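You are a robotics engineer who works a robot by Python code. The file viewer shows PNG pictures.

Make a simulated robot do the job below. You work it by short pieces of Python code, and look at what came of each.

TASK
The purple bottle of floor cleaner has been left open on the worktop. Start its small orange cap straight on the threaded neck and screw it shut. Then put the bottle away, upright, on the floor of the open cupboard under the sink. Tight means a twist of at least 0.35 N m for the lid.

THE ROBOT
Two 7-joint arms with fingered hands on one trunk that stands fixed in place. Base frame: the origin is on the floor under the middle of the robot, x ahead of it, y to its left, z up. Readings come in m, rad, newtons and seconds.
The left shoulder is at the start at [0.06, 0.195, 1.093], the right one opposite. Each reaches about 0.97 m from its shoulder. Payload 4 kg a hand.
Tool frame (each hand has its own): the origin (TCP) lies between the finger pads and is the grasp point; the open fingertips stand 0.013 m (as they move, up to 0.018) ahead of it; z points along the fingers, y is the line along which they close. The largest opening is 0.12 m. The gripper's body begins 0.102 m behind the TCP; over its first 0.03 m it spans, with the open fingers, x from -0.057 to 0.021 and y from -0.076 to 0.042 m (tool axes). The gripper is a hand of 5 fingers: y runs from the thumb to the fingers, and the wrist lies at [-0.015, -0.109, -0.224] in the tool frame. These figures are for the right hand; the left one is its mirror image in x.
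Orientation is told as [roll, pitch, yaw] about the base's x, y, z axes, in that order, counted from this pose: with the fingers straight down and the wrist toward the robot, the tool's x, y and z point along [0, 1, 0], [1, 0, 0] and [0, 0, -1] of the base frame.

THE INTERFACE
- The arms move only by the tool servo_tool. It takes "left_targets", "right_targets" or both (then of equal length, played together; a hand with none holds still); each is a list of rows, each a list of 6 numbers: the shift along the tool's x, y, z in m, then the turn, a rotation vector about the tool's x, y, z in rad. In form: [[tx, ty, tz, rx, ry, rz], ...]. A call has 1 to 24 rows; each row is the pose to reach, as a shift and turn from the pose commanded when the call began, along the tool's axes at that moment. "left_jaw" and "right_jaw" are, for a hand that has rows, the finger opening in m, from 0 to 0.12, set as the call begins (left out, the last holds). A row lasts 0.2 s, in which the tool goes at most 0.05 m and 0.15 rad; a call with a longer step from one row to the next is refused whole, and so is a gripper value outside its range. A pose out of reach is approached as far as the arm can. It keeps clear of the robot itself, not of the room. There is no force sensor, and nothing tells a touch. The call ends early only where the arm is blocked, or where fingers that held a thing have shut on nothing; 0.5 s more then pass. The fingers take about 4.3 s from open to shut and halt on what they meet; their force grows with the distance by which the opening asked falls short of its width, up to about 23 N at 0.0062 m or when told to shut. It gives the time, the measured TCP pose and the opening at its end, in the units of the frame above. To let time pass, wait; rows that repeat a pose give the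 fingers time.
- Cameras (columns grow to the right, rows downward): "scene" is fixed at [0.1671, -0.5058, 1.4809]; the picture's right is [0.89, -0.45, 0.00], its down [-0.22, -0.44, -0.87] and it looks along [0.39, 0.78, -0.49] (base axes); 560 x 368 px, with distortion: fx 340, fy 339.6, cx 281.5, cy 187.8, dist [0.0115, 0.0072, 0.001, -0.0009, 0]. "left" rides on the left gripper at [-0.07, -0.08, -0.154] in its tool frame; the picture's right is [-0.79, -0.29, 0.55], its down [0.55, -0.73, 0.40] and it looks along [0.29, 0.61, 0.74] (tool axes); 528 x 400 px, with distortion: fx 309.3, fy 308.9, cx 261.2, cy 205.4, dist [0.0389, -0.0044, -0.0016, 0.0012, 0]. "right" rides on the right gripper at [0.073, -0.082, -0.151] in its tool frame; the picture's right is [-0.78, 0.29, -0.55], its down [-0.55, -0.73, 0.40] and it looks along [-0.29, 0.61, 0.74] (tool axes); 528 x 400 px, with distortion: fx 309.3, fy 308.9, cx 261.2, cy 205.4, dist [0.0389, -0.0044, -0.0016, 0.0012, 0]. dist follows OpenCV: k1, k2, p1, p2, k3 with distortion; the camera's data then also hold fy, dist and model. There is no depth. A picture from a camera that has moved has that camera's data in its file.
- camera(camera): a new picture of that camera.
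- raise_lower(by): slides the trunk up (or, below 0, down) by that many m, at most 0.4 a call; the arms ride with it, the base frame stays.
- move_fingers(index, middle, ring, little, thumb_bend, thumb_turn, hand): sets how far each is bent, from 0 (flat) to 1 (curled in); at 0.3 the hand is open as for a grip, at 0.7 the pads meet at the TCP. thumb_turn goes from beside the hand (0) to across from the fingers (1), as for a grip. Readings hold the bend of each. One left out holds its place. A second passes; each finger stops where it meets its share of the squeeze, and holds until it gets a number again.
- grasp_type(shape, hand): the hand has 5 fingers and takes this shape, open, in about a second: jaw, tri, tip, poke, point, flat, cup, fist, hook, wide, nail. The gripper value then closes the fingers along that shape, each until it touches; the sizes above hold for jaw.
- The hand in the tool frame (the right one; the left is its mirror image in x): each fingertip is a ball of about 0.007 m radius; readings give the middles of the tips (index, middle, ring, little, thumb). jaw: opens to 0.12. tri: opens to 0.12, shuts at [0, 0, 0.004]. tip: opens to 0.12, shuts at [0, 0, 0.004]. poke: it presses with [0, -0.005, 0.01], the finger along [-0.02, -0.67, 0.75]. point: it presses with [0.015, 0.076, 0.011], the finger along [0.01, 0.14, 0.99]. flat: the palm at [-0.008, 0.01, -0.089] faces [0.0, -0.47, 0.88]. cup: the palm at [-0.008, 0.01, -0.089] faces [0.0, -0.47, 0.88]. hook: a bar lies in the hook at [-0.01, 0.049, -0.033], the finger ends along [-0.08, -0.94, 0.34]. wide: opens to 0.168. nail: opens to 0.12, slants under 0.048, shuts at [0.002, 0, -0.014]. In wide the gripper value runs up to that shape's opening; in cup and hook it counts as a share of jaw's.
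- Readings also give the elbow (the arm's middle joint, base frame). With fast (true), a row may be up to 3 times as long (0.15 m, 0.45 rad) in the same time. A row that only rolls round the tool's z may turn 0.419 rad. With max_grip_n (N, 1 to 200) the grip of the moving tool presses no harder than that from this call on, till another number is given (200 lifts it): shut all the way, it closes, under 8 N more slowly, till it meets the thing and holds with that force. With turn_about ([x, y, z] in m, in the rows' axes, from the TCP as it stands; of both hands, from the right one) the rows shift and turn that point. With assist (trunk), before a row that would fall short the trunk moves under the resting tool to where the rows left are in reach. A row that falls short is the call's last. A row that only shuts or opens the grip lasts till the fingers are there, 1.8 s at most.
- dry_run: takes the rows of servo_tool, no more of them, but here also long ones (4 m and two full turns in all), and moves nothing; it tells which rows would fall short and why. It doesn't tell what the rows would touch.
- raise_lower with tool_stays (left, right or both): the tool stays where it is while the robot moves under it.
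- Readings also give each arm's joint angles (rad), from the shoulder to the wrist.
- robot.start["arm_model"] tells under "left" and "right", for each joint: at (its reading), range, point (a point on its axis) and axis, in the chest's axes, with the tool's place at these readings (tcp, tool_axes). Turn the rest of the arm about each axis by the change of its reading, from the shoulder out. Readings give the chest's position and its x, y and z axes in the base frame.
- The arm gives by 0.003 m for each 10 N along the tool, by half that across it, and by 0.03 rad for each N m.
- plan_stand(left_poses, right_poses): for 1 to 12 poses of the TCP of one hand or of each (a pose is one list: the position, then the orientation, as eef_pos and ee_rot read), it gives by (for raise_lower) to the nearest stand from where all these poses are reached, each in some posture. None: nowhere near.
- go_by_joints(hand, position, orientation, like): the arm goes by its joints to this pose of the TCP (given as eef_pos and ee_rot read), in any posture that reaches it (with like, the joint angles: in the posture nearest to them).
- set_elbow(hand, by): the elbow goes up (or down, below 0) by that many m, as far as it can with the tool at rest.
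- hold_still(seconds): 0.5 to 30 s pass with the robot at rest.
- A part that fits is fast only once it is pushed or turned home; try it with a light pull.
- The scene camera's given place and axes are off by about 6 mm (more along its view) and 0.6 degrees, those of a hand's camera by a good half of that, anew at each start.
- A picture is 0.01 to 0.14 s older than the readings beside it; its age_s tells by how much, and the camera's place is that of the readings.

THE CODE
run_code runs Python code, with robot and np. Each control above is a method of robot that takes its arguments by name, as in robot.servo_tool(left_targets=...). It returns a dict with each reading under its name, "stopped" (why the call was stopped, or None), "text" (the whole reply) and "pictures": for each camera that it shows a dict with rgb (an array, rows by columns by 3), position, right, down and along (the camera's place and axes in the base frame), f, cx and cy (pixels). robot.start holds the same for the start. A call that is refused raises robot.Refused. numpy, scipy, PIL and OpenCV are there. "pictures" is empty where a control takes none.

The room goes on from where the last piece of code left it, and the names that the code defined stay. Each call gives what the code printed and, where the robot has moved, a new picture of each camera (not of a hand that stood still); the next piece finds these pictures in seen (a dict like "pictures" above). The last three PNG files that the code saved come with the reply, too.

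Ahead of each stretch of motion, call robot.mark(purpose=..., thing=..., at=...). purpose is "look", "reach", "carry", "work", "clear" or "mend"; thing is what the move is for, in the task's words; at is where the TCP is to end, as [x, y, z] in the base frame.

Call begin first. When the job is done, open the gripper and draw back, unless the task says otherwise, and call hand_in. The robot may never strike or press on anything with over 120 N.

Request:
begin()

```text
The code runs in /workdir/runs/start0.
time: 0.0
left_eef_pos: [0.4373, 0.3458, 1.3604]
left_ee_rot: [0.0, -0.001, 0.001]
left_width: 0.1197
left_shape: jaw
left_bend: [0.3, 0.3, 0.3, 0.3, 0.3, 0.97]
left_fingertips: [[-0.0058, 0.0675, 0.0052], [0.0101, 0.0676, 0.0049], [0.0281, 0.0675, -0.0003], [0.0433, 0.0692, -0.0184], [-0.0006, -0.0673, 0.0021]]
left_joint angles: [0.012, -0.26, 0.195, 1.513, -0.36, 1.285, 0.068]
left_elbow: [0.0063, 0.3069, 1.4244]
right_eef_pos: [0.4866, -0.0369, 1.3314]
right_ee_rot: [0.0, 0.002, 0.002]
right_width: 0.1199
right_shape: jaw
right_bend: [0.3, 0.3, 0.3, 0.3, 0.3, 0.97]
right_fingertips: [[0.0062, 0.0668, 0.0051], [-0.0114, 0.0669, 0.0053], [-0.0283, 0.0677, 0.0001], [-0.042, 0.0692, -0.0177], [-0.0002, -0.0669, 0.0017]]
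right_joint angles: [-0.763, 0.089, 0.103, 1.599, -0.73, 1.3, 0.892]
right_elbow: [0.1086, -0.2681, 1.4344]
trunk travel left (down, up): [-0.515, 0.075]
chest position: [0.0007, 0.0003, 1.0924]
chest axes: [[1.0, -0.0002, -0.0008], [0.0002, 1.0, -0.0006], [0.0008, 0.0006, 1.0]]
at 0 s; pictures: scene, right, left
```

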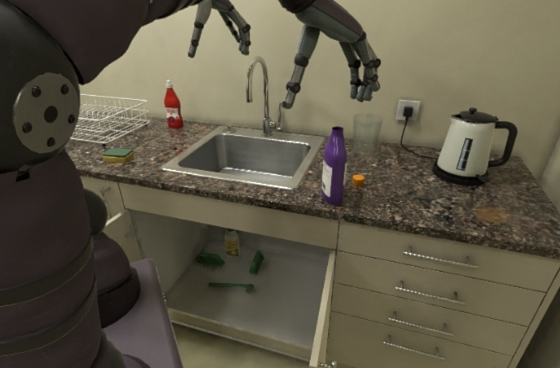

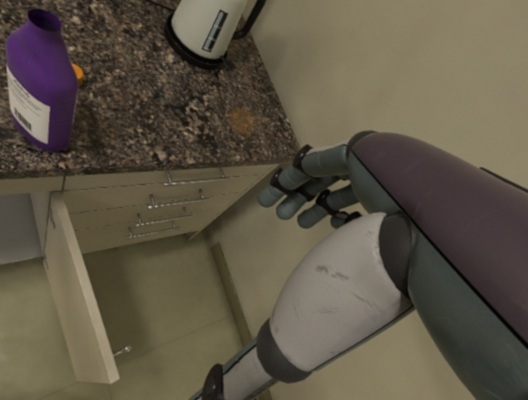

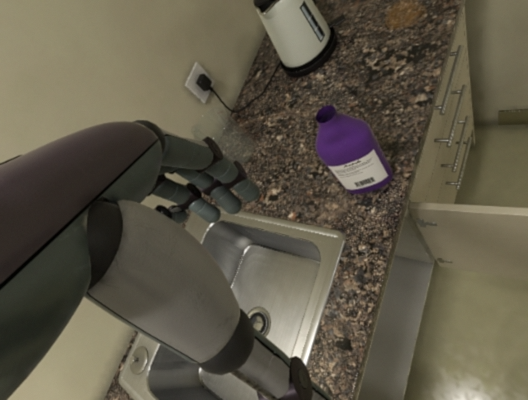

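```python
import numpy as np, cv2, json
from PIL import Image
s=robot.start
print(s.keys())
print(s['arm_model'])
for k,p in s['pictures'].items():
    print(k,{a:(b if a!='rgb' else b.shape) for a,b in p.items()})
    Image.fromarray(p['rgb']).resize((p['rgb'].shape[1]*3,p['rgb'].shape[0]*3),Image.BICUBIC).save(f'{k}0.png')
```

```text
dict_keys(['stopped', 'text', 'time', 'left_eef_pos', 'left_ee_rot', 'left_width', 'left_shape', 'left_bend', 'left_fingertips', 'left_joint angles', 'left_elbow', 'right_eef_pos', 'right_ee_rot', 'right_width', 'right_shape', 'right_bend', 'right_fingertips', 'right_joint angles', 'right_elbow', 'trunk travel left (down, up)', 'chest position', 'chest axes', 'pictures', 'arm_model'])
{'left': {'at': [0.01257, -0.26005, 0.19495, 1.51303, -0.35884, 1.28543, 0.06789], 'range': [[-2.25147, 2.25147], [-1.46608, 2.05949], [-2.56563, 2.56563], [0.03491, 2.56563], [-2.86234, 2.86234], [-2.00713, 2.00713], [-3.00197, 3.00197]], 'point': [[0.0592, 0.1371, -0.1557], [0.0591, 0.194, 0.0004], [0.0318, 0.2287, 0.0965], [0.004, 0.3063, 0.3319], [0.0979, 0.3114, 0.4053], [0.326, 0.3604, 0.4927], [0.3682, 0.3604, 0.4368]], 'axis': [[-0.0008, 0.3424, 0.9396], [-0.0123, 0.9395, -0.3423], [0.2579, -0.3278, -0.9089], [0.1751, 0.941, -0.2897], [-0.9337, 0.0654, -0.3521], [0.0543, 0.9977, 0.0413], [-0.6026, -0.0003, 0.7981]], 'slides': [False, False, False, False, False, False, False], 'tcp': [0.4349, 0.3455, 0.2691], 'tool_axes': [[0.0002, 1.0, 0.0005], [1.0, -0.0002, 0.0009], [0.0009, 0.0005, -1.0]]}, 'right': {'at': [-0.76219, 0.08849, 0.10297, 1.59872, -0.7292, 1.30044, 0.89221], 'range': [[-2.25147, 2.25147], [-1.46608, 2.05949], [-2.56563, 2.56563], [0.03491, 2.56563], [-2.86234, 2.86234], [-2.00713, 2.00713], [-3.00197, 3.00197]], 'point': [[0.0592, -0.1382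, -0.1559], [0.0591, -0.1953, 0.0002], [0.0658, -0.2254, 0.1013], [0.1057, -0.2676, 0.3439], [0.1816, -0.1926, 0.3973], [0.3767, -0.053, 0.4642], [0.4189, -0.0529, 0.4083]], 'axis': [[0.0008, 0.3434, -0.9392], [-0.6907, 0.6794, 0.2479], [0.0632, -0.2847, 0.9565], [-0.761, 0.6063, 0.2308], [0.6436, 0.7502, 0.1517], [-0.6216, 0.628, -0.4683], [0.6022, 0.0007, -0.7984]], 'slides': [False, False, False, False, False, False, False], 'tcp': [0.4854, -0.0378, 0.2405], 'tool_axes': [[-0.0002, 1.0, 0.0008], [1.0, 0.0002, 0.0004], [0.0004, 0.0008, -1.0]]}}
scene {'position': array([ 0.1671, -0.5058,  1.4809]), 'right': array([ 0.8922, -0.4516,  0.    ]), 'down': array([-0.2218, -0.4382, -0.8711]), 'along': array([ 0.3934,  0.7772, -0.4912]), 'f': 340.0, 'cx': 281.5, 'cy': 187.8, 'fy': 339.6, 'dist': array([ 0.0115,  0.0072,  0.001 , -0.0009,  0.    ]), 'model': 'radial', 'age_s': 0.103, 'rgb': (368, 560, 3)}
right {'position': array([0.4054, 0.0357, 1.4831]), 'right': array([ 0.2923, -0.7848,  0.5465]), 'down': array([-0.7352, -0.5499, -0.3964]), 'along': array([ 0.6116, -0.2858, -0.7377]), 'f': 309.3, 'cx': 261.2, 'cy': 205.4, 'fy': 308.9, 'dist': array([ 0.0389, -0.0044, -0.0016,  0.0012,  0.    ]), 'model': 'radial', 'age_s': 0.105, 'rgb': (400, 528, 3)}
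left {'position': array([0.3576, 0.2761, 1.5154]), 'right': array([-0.2909, -0.7848, -0.5472]), 'down': array([-0.7345,  0.5497, -0.3979]), 'along': array([ 0.6131,  0.2861, -0.7363]), 'f': 309.3, 'cx': 261.2, 'cy': 205.4, 'fy': 308.9, 'dist': array([ 0.0389, -0.0044, -0.0016,  0.0012,  0.    ]), 'model': 'radial', 'age_s': 0.103, 'rgb': (400, 528, 3)}
at 0 s; pictures: scene0.png, right0.png, left0.png
```

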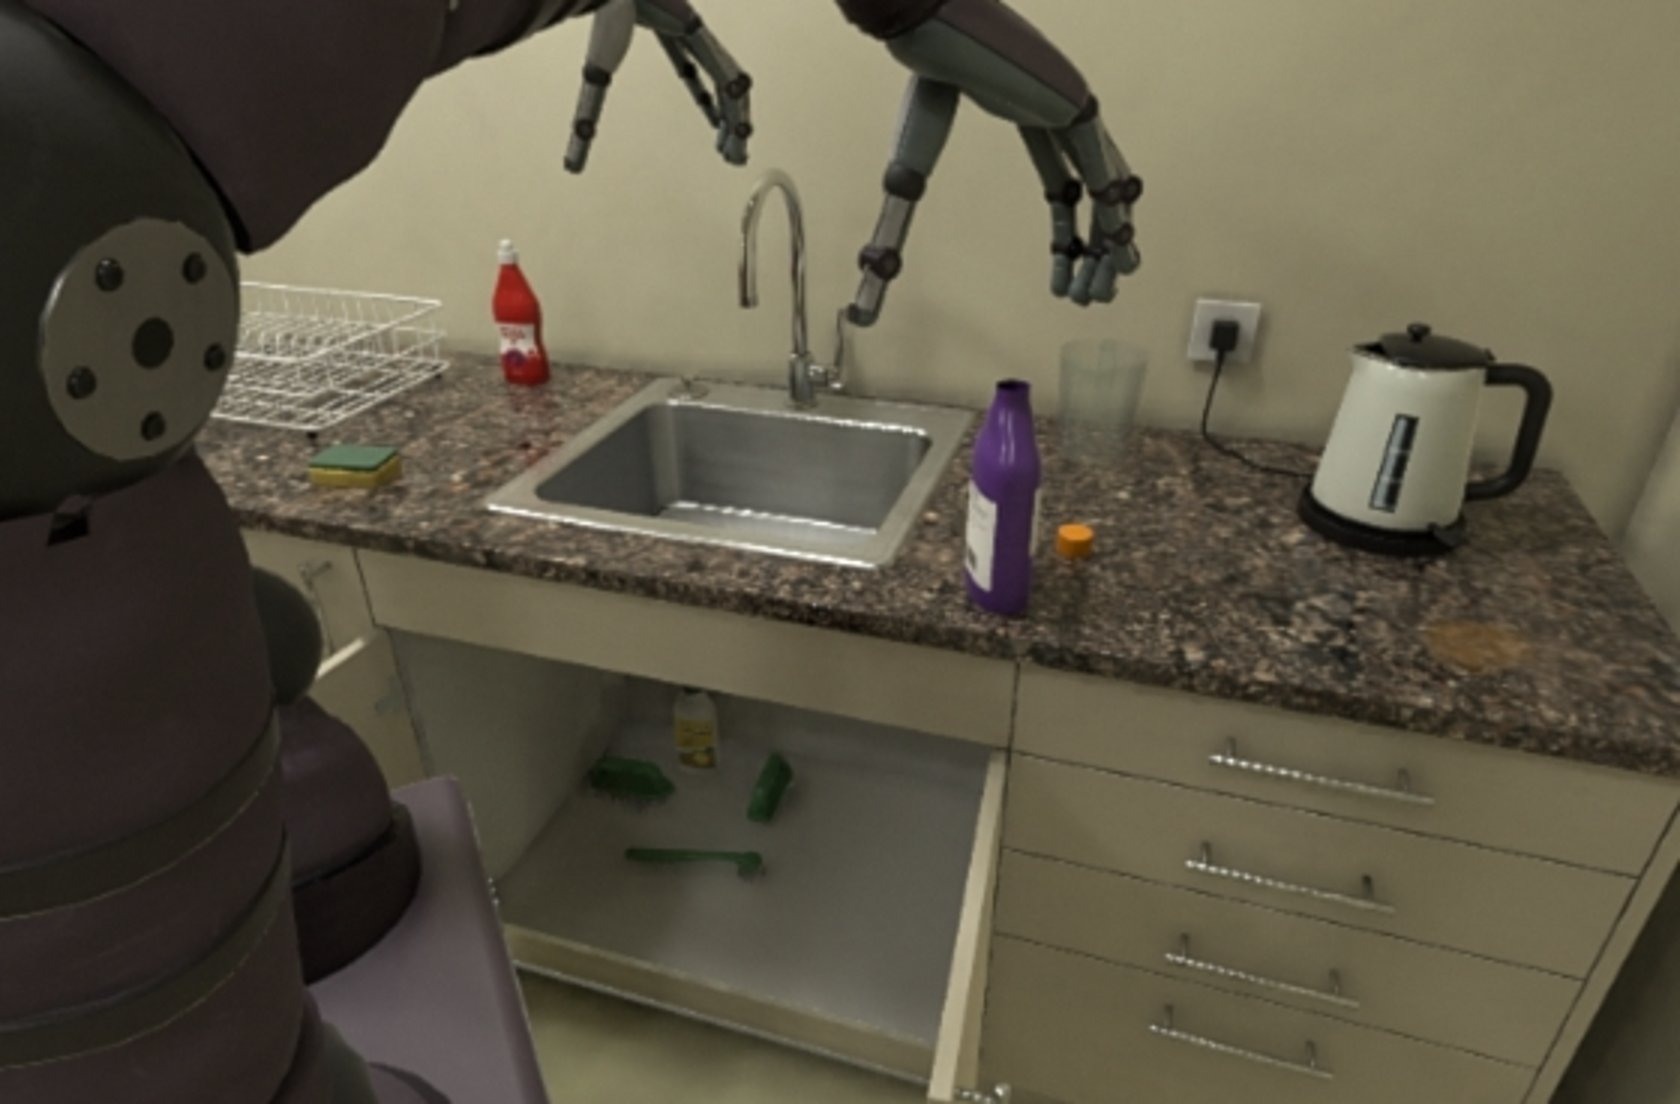

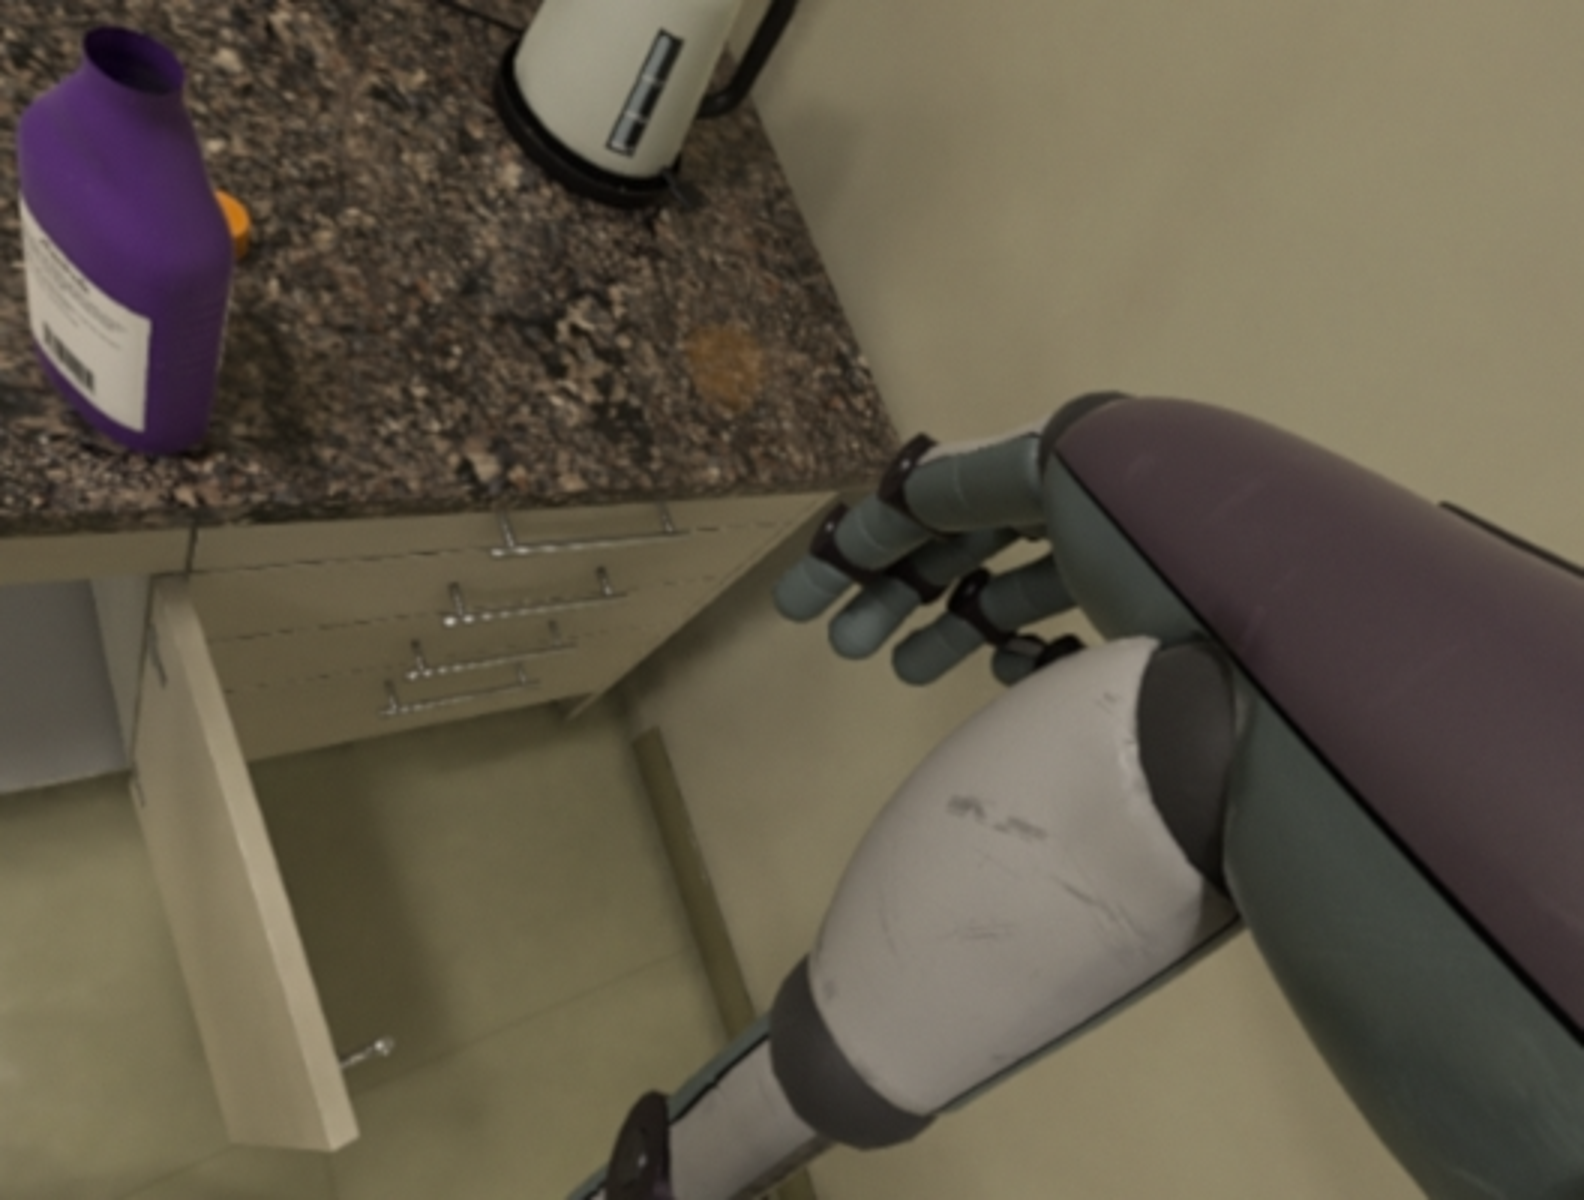

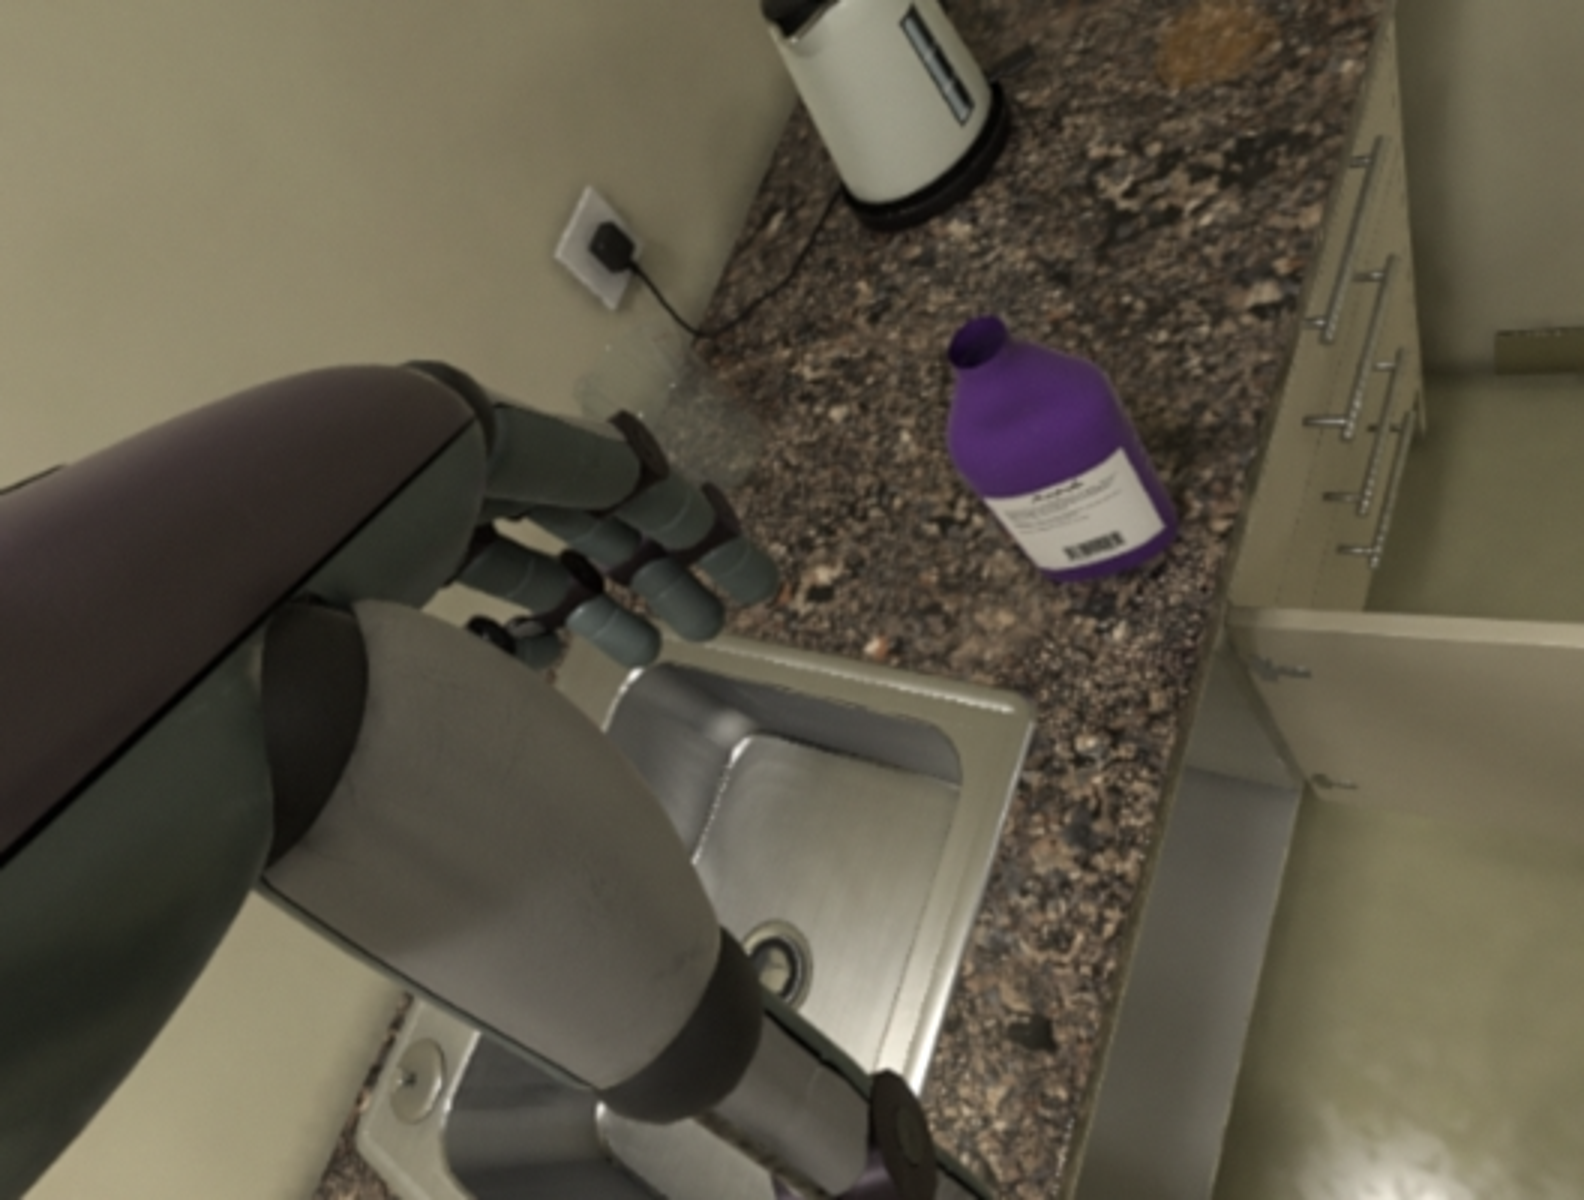

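```python
from scipy.spatial.transform import Rotation as Rot
from scipy.optimize import least_squares
np.set_printoptions(precision=4,suppress=True,linewidth=150)
P0=s['pictures']
def Kof(p): return np.array([[p['f'],0,p['cx']],[0,p['fy'],p['cy']],[0,0,1.]])
def Rof(p): return np.stack([p['right'],p['down'],p['along']],1)
def ray(p,u,v):
    x=cv2.undistortPoints(np.array([[[u,v]]],float),Kof(p),np.array(p['dist']))[0,0]
    d=Rof(p)@np.array([x[0],x[1],1]); return np.array(p['position']),d/np.linalg.norm(d)
def proj(p,X):
    X=np.atleast_2d(np.array(X,float)); Xc=(X-p['position'])@np.linalg.inv(Rof(p)).T
    return cv2.projectPoints(Xc,np.zeros(3),np.zeros(3),Kof(p),np.array(p['dist']))[0][:,0]
def tri(obs):
    A=np.zeros((3,3));b=np.zeros(3)
    for p,u,v in obs:
        o,d=ray(p,u,v);M=np.eye(3)-np.outer(d,d);A+=M;b+=M@o
    X=np.linalg.solve(A,b)
    return X,[np.round(proj(p,X)[0]-[u,v],1) for p,u,v in obs]
def onz(p,u,v,z):
    o,d=ray(p,u,v);return o+d*(z-o[2])/d[2]
def q3(U,V): return ((U+.5)/3-.5,(V+.5)/3-.5)
def crop(p,u0,v0,u1,v1,k,name,pts=None,gain=1):
    im=p['rgb'][v0:v1,u0:u1]
    im=cv2.resize(im,None,fx=k,fy=k,interpolation=cv2.INTER_CUBIC)
    im=np.clip(im.astype(float)*gain,0,255).astype(np.uint8)
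    if pts is not None:
        for u,v in pts:
            cv2.circle(im,(int(round((u-u0+.5)*k-.5)),int(round((v-v0+.5)*k-.5))),2,(0,255,0),-1)
    Image.fromarray(im).save(name)
S,Rr,L=P0['scene'],P0['right'],P0['left']
def T(**k):
    return tri([(P0[{'s':'scene','r':'right','l':'left'}[a]],*q3(*b)) for a,b in k.items()])
print('neck',T(s=(1013,385),r=(133,62),l=(977,342)))
print('stain',T(s=(1476,645),r=(724,366),l=(1213,45)))
print('sink corner',T(s=(885,568),l=(1035,697)))
print('handle1 left end',T(s=(1211,758),r=(493,553),l=(1327,340)))
print('handle1 right end',T(s=(1433,800),r=(686,531),l=(1381,137)))
print('door top hinge',T(s=(998,752),r=(170,577),l=(1230,617)))
print('cupboard floor right front',T(r=(130,770),l=(1302,790)))
print('label top right',T(s=(996,504),r=(150,320),l=(1122,449)))
print('label bottom right',T(s=(989,590),r=(143,432),l=(1164,528)))
print('label top left',T(r=(21,200),l=(985,498)))
print('label bot left',T(r=(35,335),l=(1042,568)))
crop(S,305,115,385,215,10,'a.png')
crop(Rr,0,0,110,160,7,'b.png')
crop(L,300,95,410,205,9,'c.png')
```

```text
neck (array([0.7325, 0.2563, 1.1501]), [array([-0.1,  0.3]), array([ 1.7, -6.2]), array([3. , 2.9])])
stain (array([ 1.0888, -0.0402,  0.9198]), [array([-1.2,  0.6]), array([ 2.6, -2.4]), array([1. , 2.4])])
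sink corner (array([0.658 , 0.3563, 0.9203]), [array([ 1.4, -0.7]), array([0.9, 2.3])])
handle1 left end (array([0.845 , 0.0337, 0.8167]), [array([-0.3, -0. ]), array([ 1.8, -2.2]), array([1.7, 2.1])])
handle1 right end (array([ 0.9866, -0.1026,  0.8159]), [array([-1. , -0.1]), array([ 2.8, -1.5]), array([0.5, 3. ])])
door top hinge (array([0.7204, 0.2087, 0.7414]), [array([ 0.4, -0.2]), array([ 1. , -1.6]), array([1.5, 1.8])])
cupboard floor right front (array([0.7272, 0.2223, 0.1964]), [array([ 1.1, -2.1]), array([1.7, 1.5])])
label top right (array([0.7001, 0.2231, 1.0455]), [array([0.1, 0.1]), array([ 1.2, -3.6]), array([2.3, 2.1])])
label bottom right (array([0.6998, 0.2228, 0.9483]), [array([0.1, 0.1]), array([ 0.9, -3.2]), array([2.2, 1.7])])
label top left (array([0.7308, 0.3022, 1.034 ]), [array([ 3. , -6.7]), array([3.8, 3.9])])
label bot left (array([0.7318, 0.3013, 0.9299]), [array([ 2.7, -5.5]), array([3.4, 3.4])])
at 0 s; pictures: a.png, b.png, c.png
```

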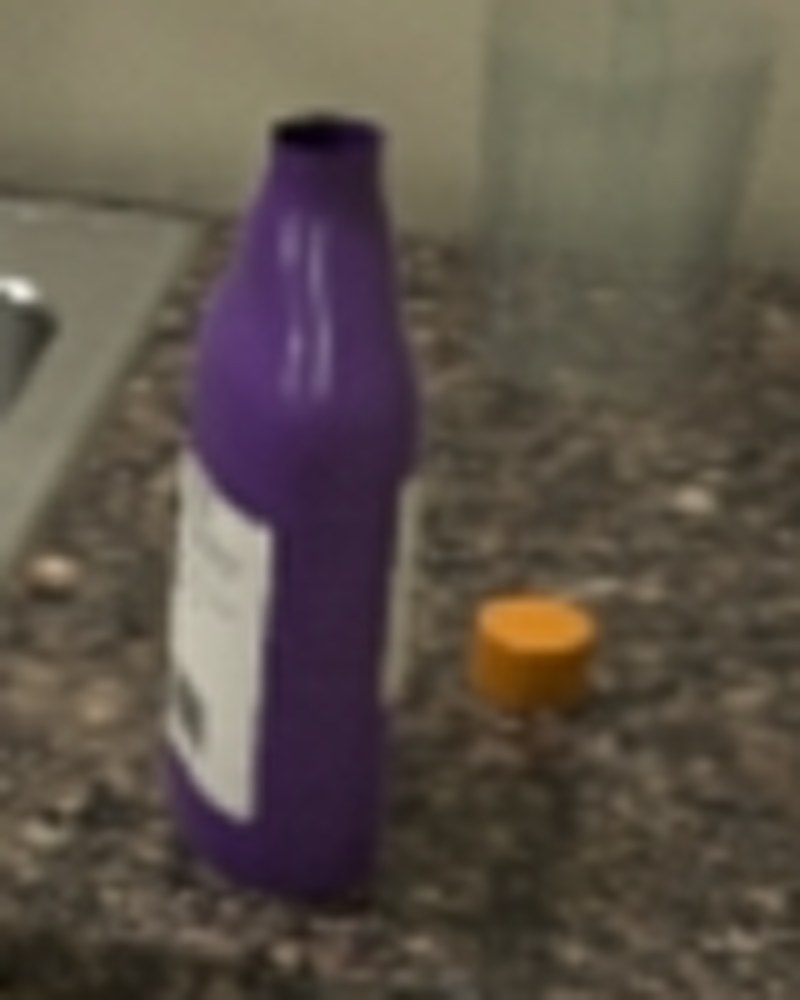

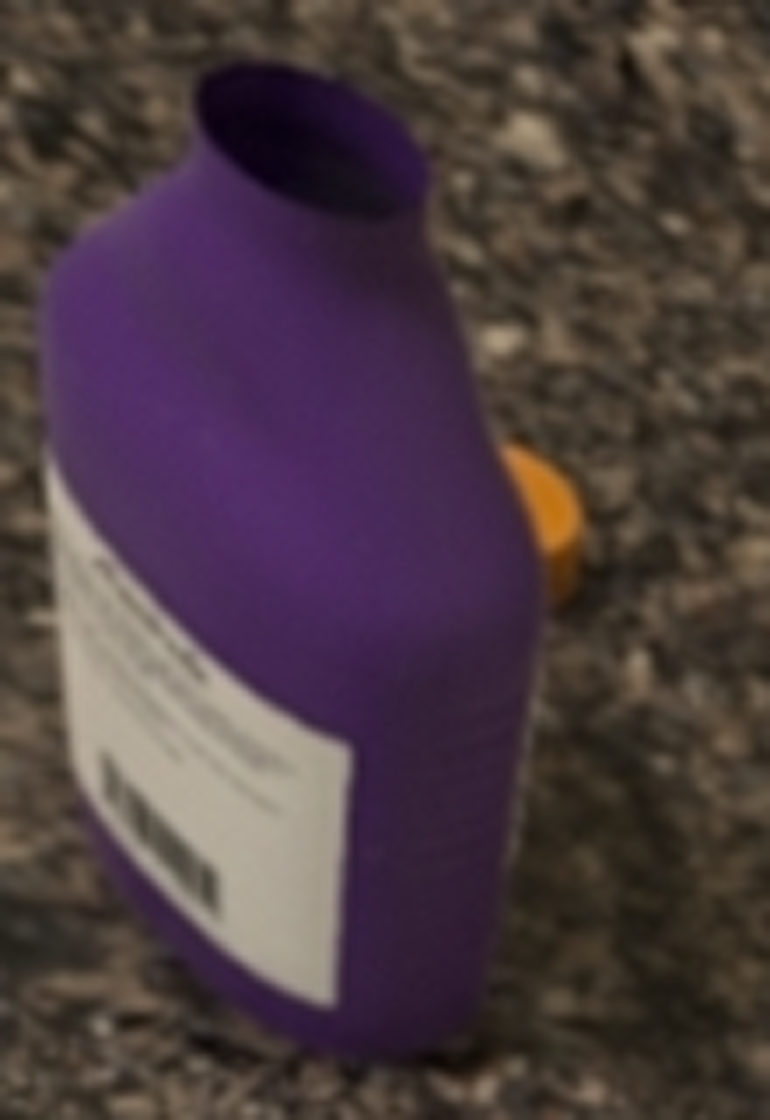

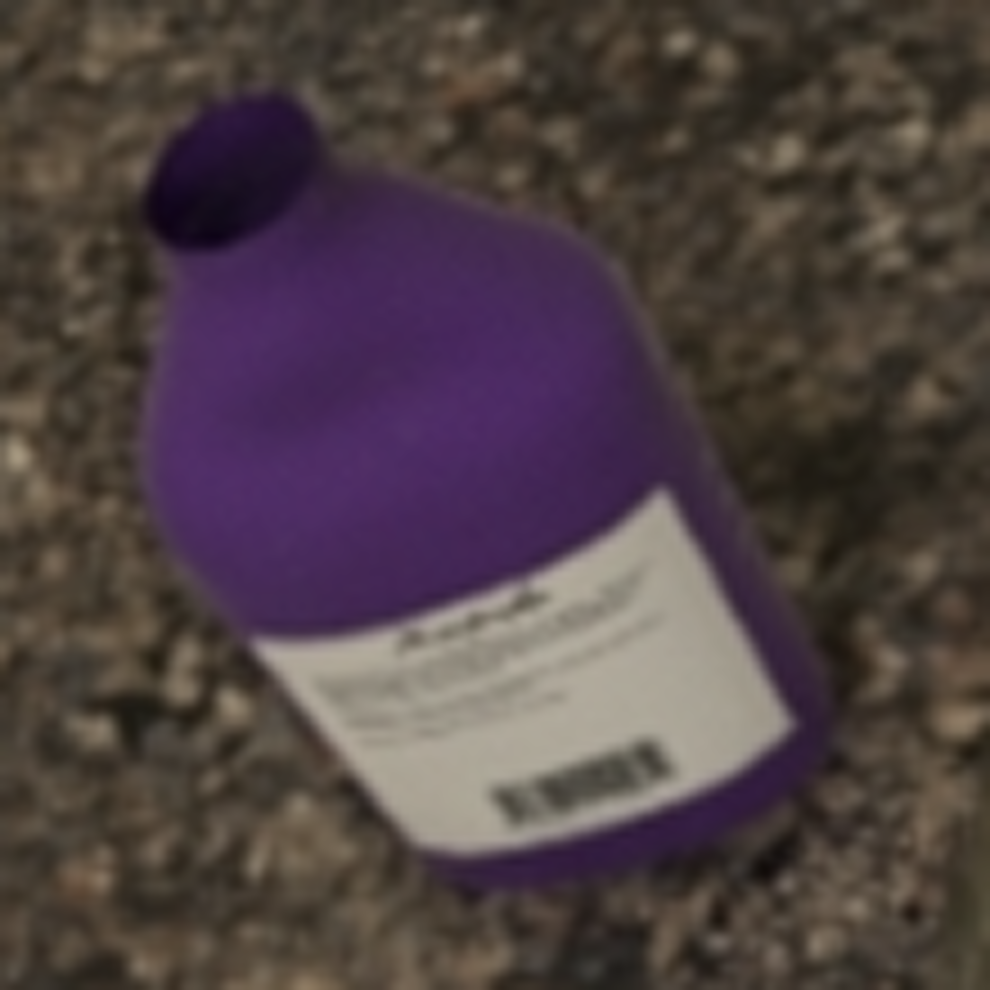

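```python
def rect(p,z,x0,x1,y0,y1,res):
    xs=np.arange(x1,x0,-res);ys=np.arange(y1,y0,-res)
    X,Y=np.meshgrid(xs,ys,indexing='ij')
    Pts=np.stack([X,Y,np.full_like(X,z)],-1).reshape(-1,3)
    Xc=(Pts-p['position'])@np.linalg.inv(Rof(p)).T
    x=Xc[:,0]/Xc[:,2];y=Xc[:,1]/Xc[:,2];r2=x*x+y*y;k1,k2,p1,p2,k3=p['dist']
    f=1+k1*r2+k2*r2*r2
    u=p['f']*(x*f+2*p1*x*y+p2*(r2+2*x*x))+p['cx'];v=p['fy']*(y*f+p1*(r2+2*y*y)+2*p2*x*y)+p['cy']
    bad=(Xc[:,2]<=0)|(r2>2);u[bad]=-10;v[bad]=-10
    return cv2.remap(p['rgb'],u.reshape(X.shape).astype(np.float32),v.reshape(X.shape).astype(np.float32),cv2.INTER_CUBIC)
ims=[rect(p,0.92,0.45,1.45,-0.3,0.8,0.002) for p in (S,Rr,L)]
Image.fromarray(np.concatenate(ims,1)).save('a.png')
im=rect(S,0.19,-0.2,1.4,-0.3,1.5,0.002).astype(float)*1.6
im=np.clip(im,0,255).astype(np.uint8)
for x in np.arange(0,1.4,0.2):
    cv2.line(im,(0,int((1.4-x)/.002)),(900,int((1.4-x)/.002)),(255,255,0),1);cv2.putText(im,f'x{x:.1f}',(0,int((1.4-x)/.002)),0,.5,(255,255,255))
for y in np.arange(-0.2,1.5,0.2):
    cv2.line(im,(int((1.5-y)/.002),0),(int((1.5-y)/.002),800),(255,255,0),1);cv2.putText(im,f'y{y:.1f}',(int((1.5-y)/.002),15),0,.5,(255,255,255))
Image.fromarray(im).save('b.png')
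```

```text
at 0 s; pictures: a.png, b.png
```

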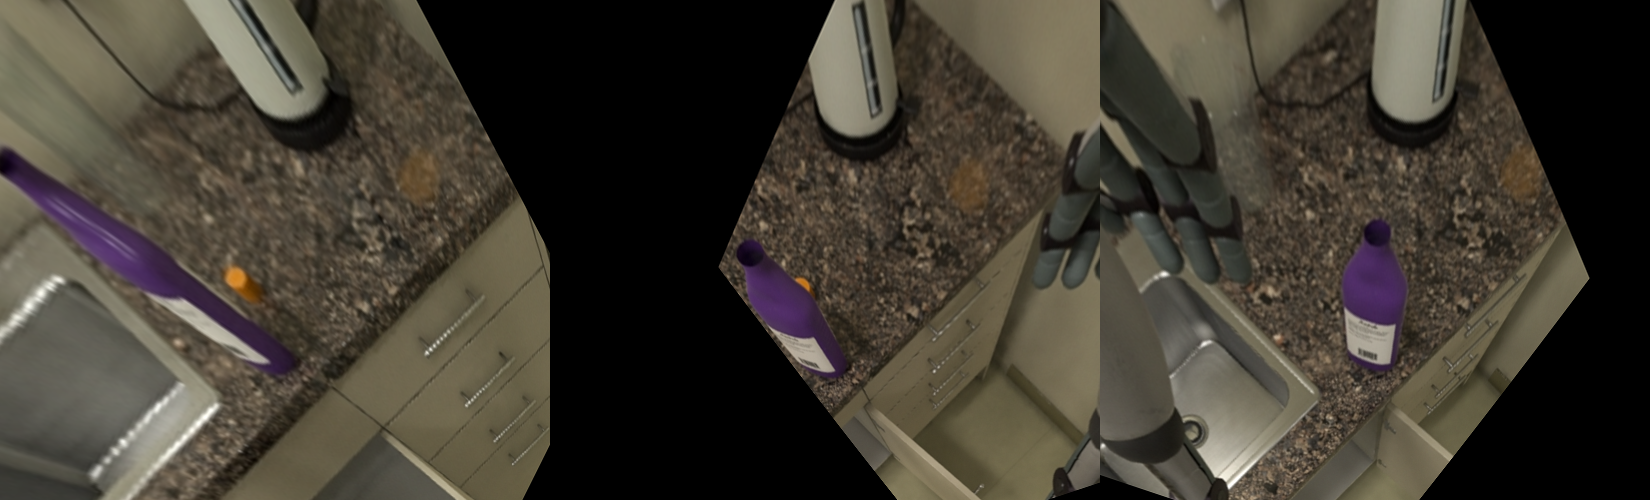

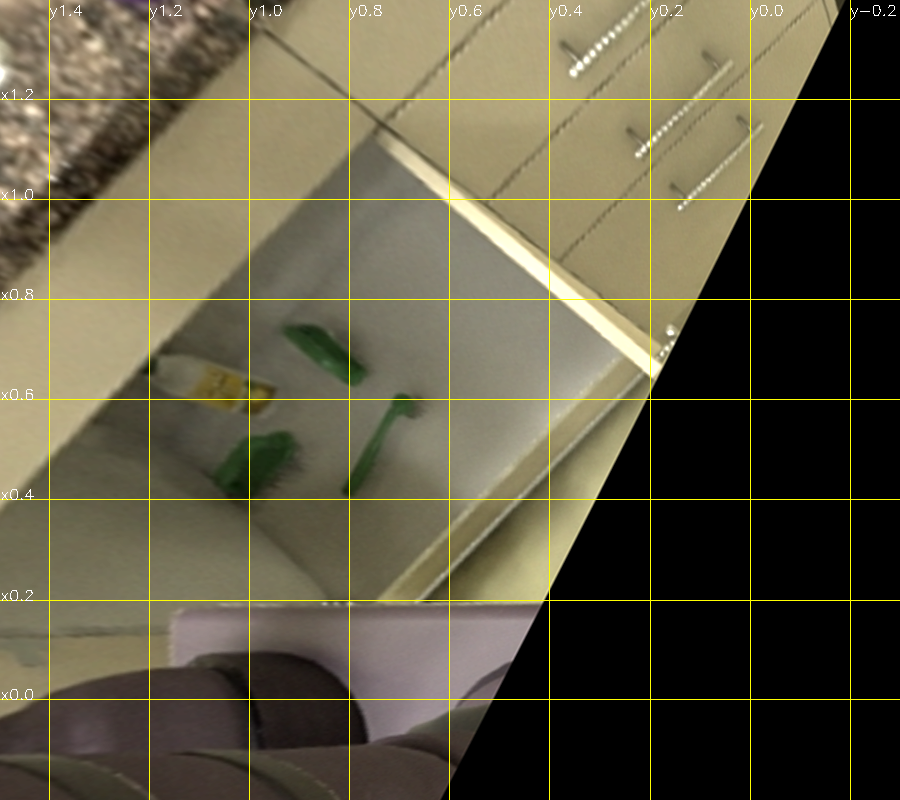

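```python
R0=np.array([[0,1,0],[1,0,0],[0,0,-1.]]).T
def Rtool(rpy): return Rot.from_euler('xyz',rpy).as_matrix()@R0
def rpy_of(R): return Rot.from_matrix(R@R0.T).as_euler('xyz')
def pose(r,h): return np.array(r[h+'_eef_pos']),Rtool(r[h+'_ee_rot'])
def tipsW(r,h):
    p,R=pose(r,h);return p+np.array(r[h+'_fingertips'])@R.T
def gray(im): 
    g=cv2.cvtColor(im,cv2.COLOR_RGB2GRAY).astype(np.float32);return g
def match(pa,pb,z,x0,x1,y0,y1,res=0.002,w=14,sr=12,step=14,thr=0.7,blur=1.0):
    A=gray(rect(pa,z,x0,x1,y0,y1,res));B=gray(rect(pb,z,x0,x1,y0,y1,res))
    Af=cv2.GaussianBlur(A,(0,0),blur)-cv2.GaussianBlur(A,(0,0),5);Bf=cv2.GaussianBlur(B,(0,0),blur)-cv2.GaussianBlur(B,(0,0),5)
    out=[]
    for i in range(w+sr,A.shape[0]-w-sr-1,step):
        for j in range(w+sr,A.shape[1]-w-sr-1,step):
            if A[i-w:i+w+1,j-w:j+w+1].min()<1 or B[i-w-sr:i+w+sr+1,j-w-sr:j+w+sr+1].min()<1: continue
            t=Af[i-w:i+w+1,j-w:j+w+1]
            if min(t[:w,:w].std(),t[w:,:w].std(),t[:w,w:].std(),t[w:,w:].std())<2.5: continue
            c=cv2.matchTemplate(Bf[i-w-sr:i+w+sr+1,j-w-sr:j+w+sr+1],t,cv2.TM_CCOEFF_NORMED)
            a,b=np.unravel_index(c.argmax(),c.shape)
            if c[a,b]<thr or a in(0,2*sr) or b in (0,2*sr): continue
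            g=np.array([c[a+1,b]-c[a-1,b],c[a,b+1]-c[a,b-1]])/2
            H=np.array([[c[a+1,b]+c[a-1,b]-2*c[a,b],(c[a+1,b+1]+c[a-1,b-1]-c[a+1,b-1]-c[a-1,b+1])/4],[0,c[a,b+1]+c[a,b-1]-2*c[a,b]]]);H[1,0]=H[0,1]
            if np.linalg.eigvalsh(H).max()>-0.04: continue
            d=-np.linalg.solve(H,g)
            Xa=[x1-i*res,y1-j*res,z];Xb=[x1-(i+a-sr+d[0])*res,y1-(j+b-sr+d[1])*res,z]
            out.append((proj(pa,Xa)[0],proj(pb,Xb)[0],np.array(Xa),np.array(Xb)-Xa,c[a,b]))
    return out
MM={}
for a,b in (('scene','right'),('scene','left'),('right','left')):
    MM[a,b]=match(P0[a],P0[b],0.92,0.35,1.45,-0.3,0.8)
    d=np.array([m[3] for m in MM[a,b]]);print(a,b,len(d),np.median(d,0),d.std(0))
crop(S,170,0,400,120,7,'a.png',np.vstack([proj(S,tipsW(s,'right')),proj(S,tipsW(s,'left'))]))
crop(Rr,240,160,370,250,8,'b.png',proj(Rr,tipsW(s,'right')),1.5)
crop(L,150,150,280,240,8,'c.png',proj(L,tipsW(s,'left')),1.5)
```

```text
scene right 216 [-0.0143 -0.0012  0.    ] [0.0039 0.0033 0.    ]
scene left 226 [ 0.008  -0.0025  0.    ] [0.0009 0.0028 0.    ]
right left 96 [0.0203 0.0005 0.    ] [0.0024 0.0031 0.    ]
at 0 s; pictures: a.png, b.png, c.png
```

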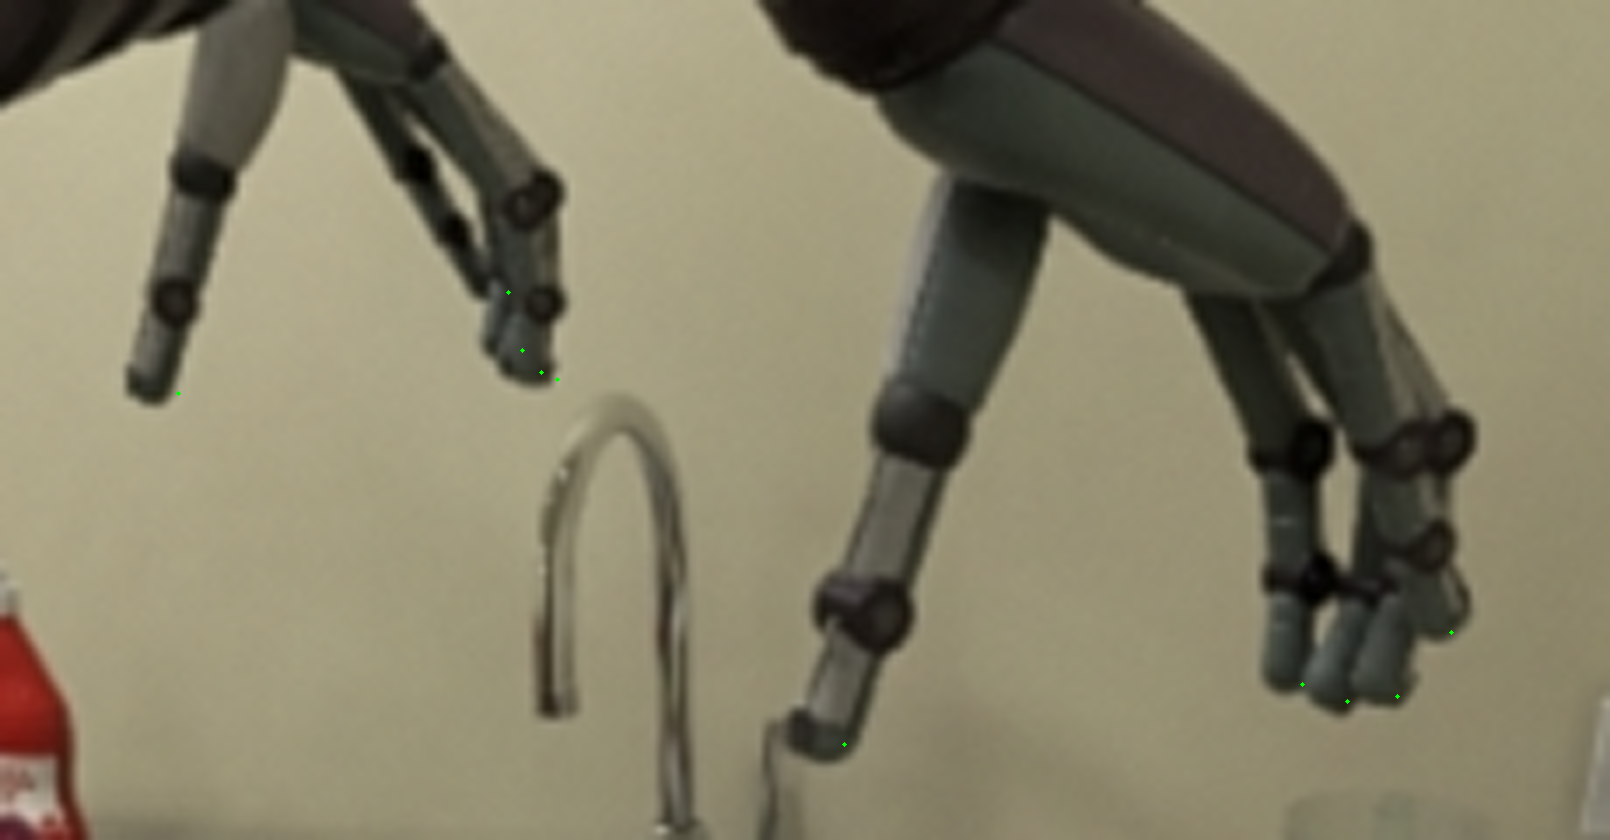

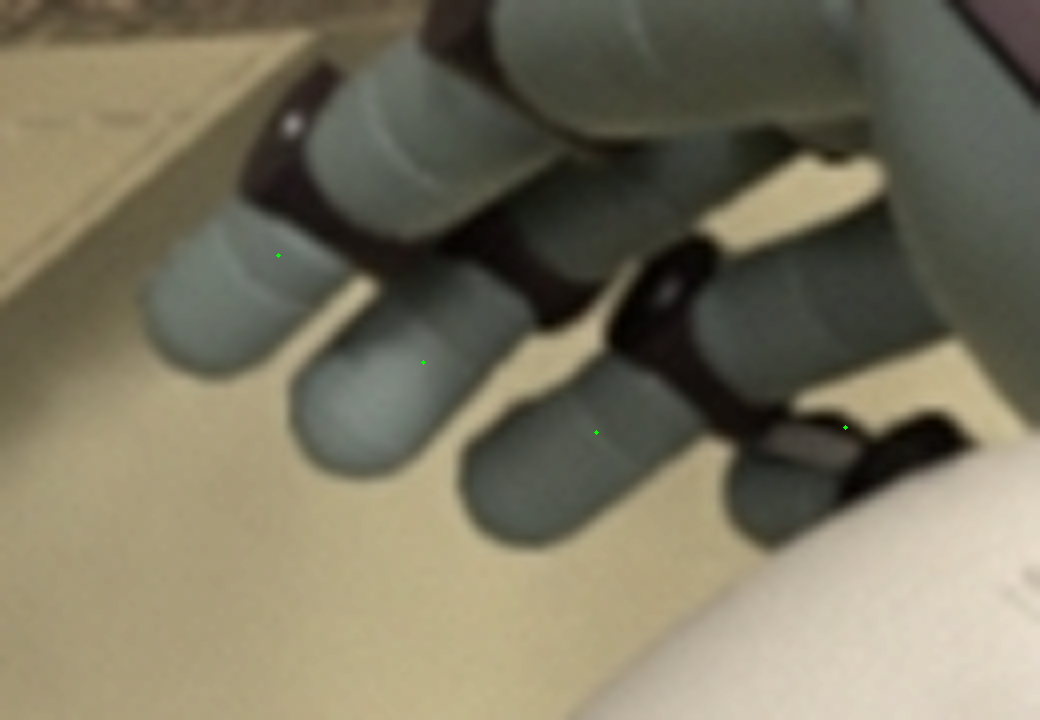

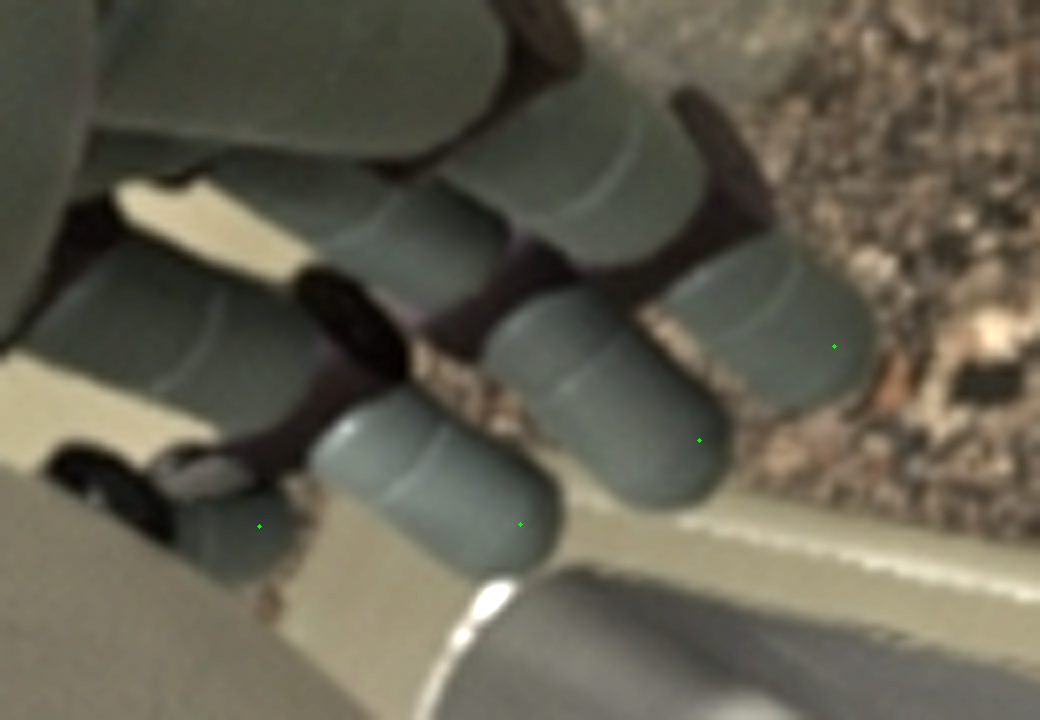

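```python
def cq(U,V,u0,v0,k): return np.array([(U+.5)/k-.5+u0,(V+.5)/k-.5+v0])
def corr(p,d):
    R=Rof(p);U,_,Vt=np.linalg.svd(R);R=U@Vt
    R2=R@Rot.from_rotvec(d[3:6]).as_matrix();q=dict(p)
    q['position']=np.array(p['position'])+R@d[:3];q['right'],q['down'],q['along']=R2.T;return q
def rays(p,uv):
    x=cv2.undistortPoints(np.array(uv,float).reshape(-1,1,2),Kof(p),np.array(p['dist']))[:,0]
    d=np.c_[x,np.ones(len(x))]@Rof(p).T;return d/np.linalg.norm(d,axis=1,keepdims=True)
def onzs(p,uv,z):
    d=rays(p,uv);o=p['position'];return o+d*((z-o[2])/d[:,2])[:,None]
V={'s0':('scene',S),'r0':('right',Rr),'l0':('left',L)}
idx={'scene':0,'right':6,'left':12}
plane=[]
for (a,b),m in MM.items(): plane.append((a[0]+'0',b[0]+'0',np.array([x[0] for x in m]),np.array([x[1] for x in m])))
known=[]
tr,tl=tipsW(s,'right'),tipsW(s,'left')
for i,uv in enumerate([(213,308),(362,406),(530,478)]): known.append(('r0',tr[i],cq(*uv,240,160,8),1.2))
for i,uv in enumerate([(805,340),(665,441),(492,510)]): known.append(('l0',tl[i],cq(*uv,150,150,8),1.2))
for i,uv in enumerate([(1288,665),(1333,685),(1382,678),(1437,612),(822,735)]): known.append(('s0',tr[i],cq(*uv,170,0,7),.8))
known.append(('s0',tl[4],cq(150,385,170,0,7),.6))
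pts={'neck':[('s0',cq(328,133,305,115,10)),('r0',cq(313,141,0,0,7)),('l0',cq(233,172,300,95,9))],
'labTR':[('s0',cq(272,528,305,115,10)),('r0',cq(353,746,0,0,7)),('l0',cq(667,485,300,95,9))],
'labBR':[('s0',cq(252,823,305,115,10)),('r0',cq(336,1009,0,0,7)),('l0',cq(798,727,300,95,9))],
'h1l':[('s0',q3(1211,758)),('r0',q3(493,553)),('l0',q3(1327,340))],
'h1r':[('s0',q3(1433,800)),('r0',q3(686,531)),('l0',q3(1381,137))]}
def cams(x): return {k:corr(p,x[idx[c]:idx[c]+6]) for k,(c,p) in V.items()}
def resid(x,parts=False):
    C=cams(x);r=[]
    sg=np.r_[.005,.005,.008,[.008]*3,[.003]*3,[.005]*3,[.003]*3,[.005]*3]
    r.append(x[:18]/sg)
    for a,b,ua,ub in plane:
        r.append(((proj(C[b],onzs(C[a],ua,x[18]))-ub)/1.0).ravel())
    r.append(np.concatenate([(proj(C[v],X)[0]-uv)/sd for v,X,uv,sd in known]))
    rr=[]
    for n,o in pts.items():
        X=tri([(C[v],*uv) for v,uv in o])[0]
        rr+= [(proj(C[v],X)[0]-uv)/.5 for v,uv in o]
    r.append(np.concatenate(rr))
    if parts: return r
    for i in range(1,len(plane)+1): r[i]=np.sign(r[i])*np.sqrt(np.log1p((r[i]/.5)**2))*.5
    return np.concatenate(r)
def BA(x0):
    sol=least_squares(resid,x0,x_scale=.003);x=sol.x
    print(x[:18].reshape(3,6),x[18]);print('sd',np.sqrt(np.diag(np.linalg.inv(sol.jac.T@sol.jac))))
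    r=resid(x,True);print([round(float(np.median(abs(a))),2) for a in r]);print(np.round(r[-2],1));return x
X=BA(np.r_[np.zeros(18),.92]);C=cams(X)
for n,o in pts.items(): print(n,tri([(C[v],*uv) for v,uv in o]))
```

```text
[[ 0.0002 -0.0009  0.0052 -0.0041  0.0061  0.007 ]
 [ 0.006  -0.004  -0.0002  0.002  -0.0002  0.0029]
 [ 0.0026 -0.0001  0.0038 -0.0043 -0.0006  0.0044]] 0.9103091661220568
sd [0.0019 0.001  0.0021 0.0009 0.0026 0.0013 0.0007 0.0007 0.001  0.0025 0.002  0.0019 0.0008 0.0007 0.0012 0.0021 0.0026 0.0016 0.0016]
[0.62, 0.06, 0.07, 0.07, 0.38, 0.24]
[-0.1 -0.4 -0.4  0.3  0.2  0.   0.  -0.5  0.4 -1.  -0.5  0.8 -0.3  0.7 -0.2  0.2  0.1  0.4 -0.   0.6  0.6 -0.6  0.1 -0.9]
neck (array([0.7418, 0.2576, 1.1441]), [array([-0.1,  0. ]), array([ 0.5, -0.1]), array([0. , 0.1])])
labTR (array([0.708 , 0.2237, 1.0398]), [array([-0.,  0.]), array([-0.,  0.]), array([-0.1, -0.1])])
labBR (array([0.7083, 0.2236, 0.9387]), [array([-0.2,  0.1]), array([-0. ,  0.1]), array([-0.2, -0.4])])
h1l (array([0.8534, 0.033 , 0.8066]), [array([-0.1,  0.1]), array([-0.1, -0. ]), array([ 0. , -0.1])])
h1r (array([ 0.9964, -0.105 ,  0.8052]), [array([-0.4, -0.2]), array([0.8, 0.5]), array([-0.9,  0.6])])
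at 0 s; pictures: none, as the robot has not moved
```

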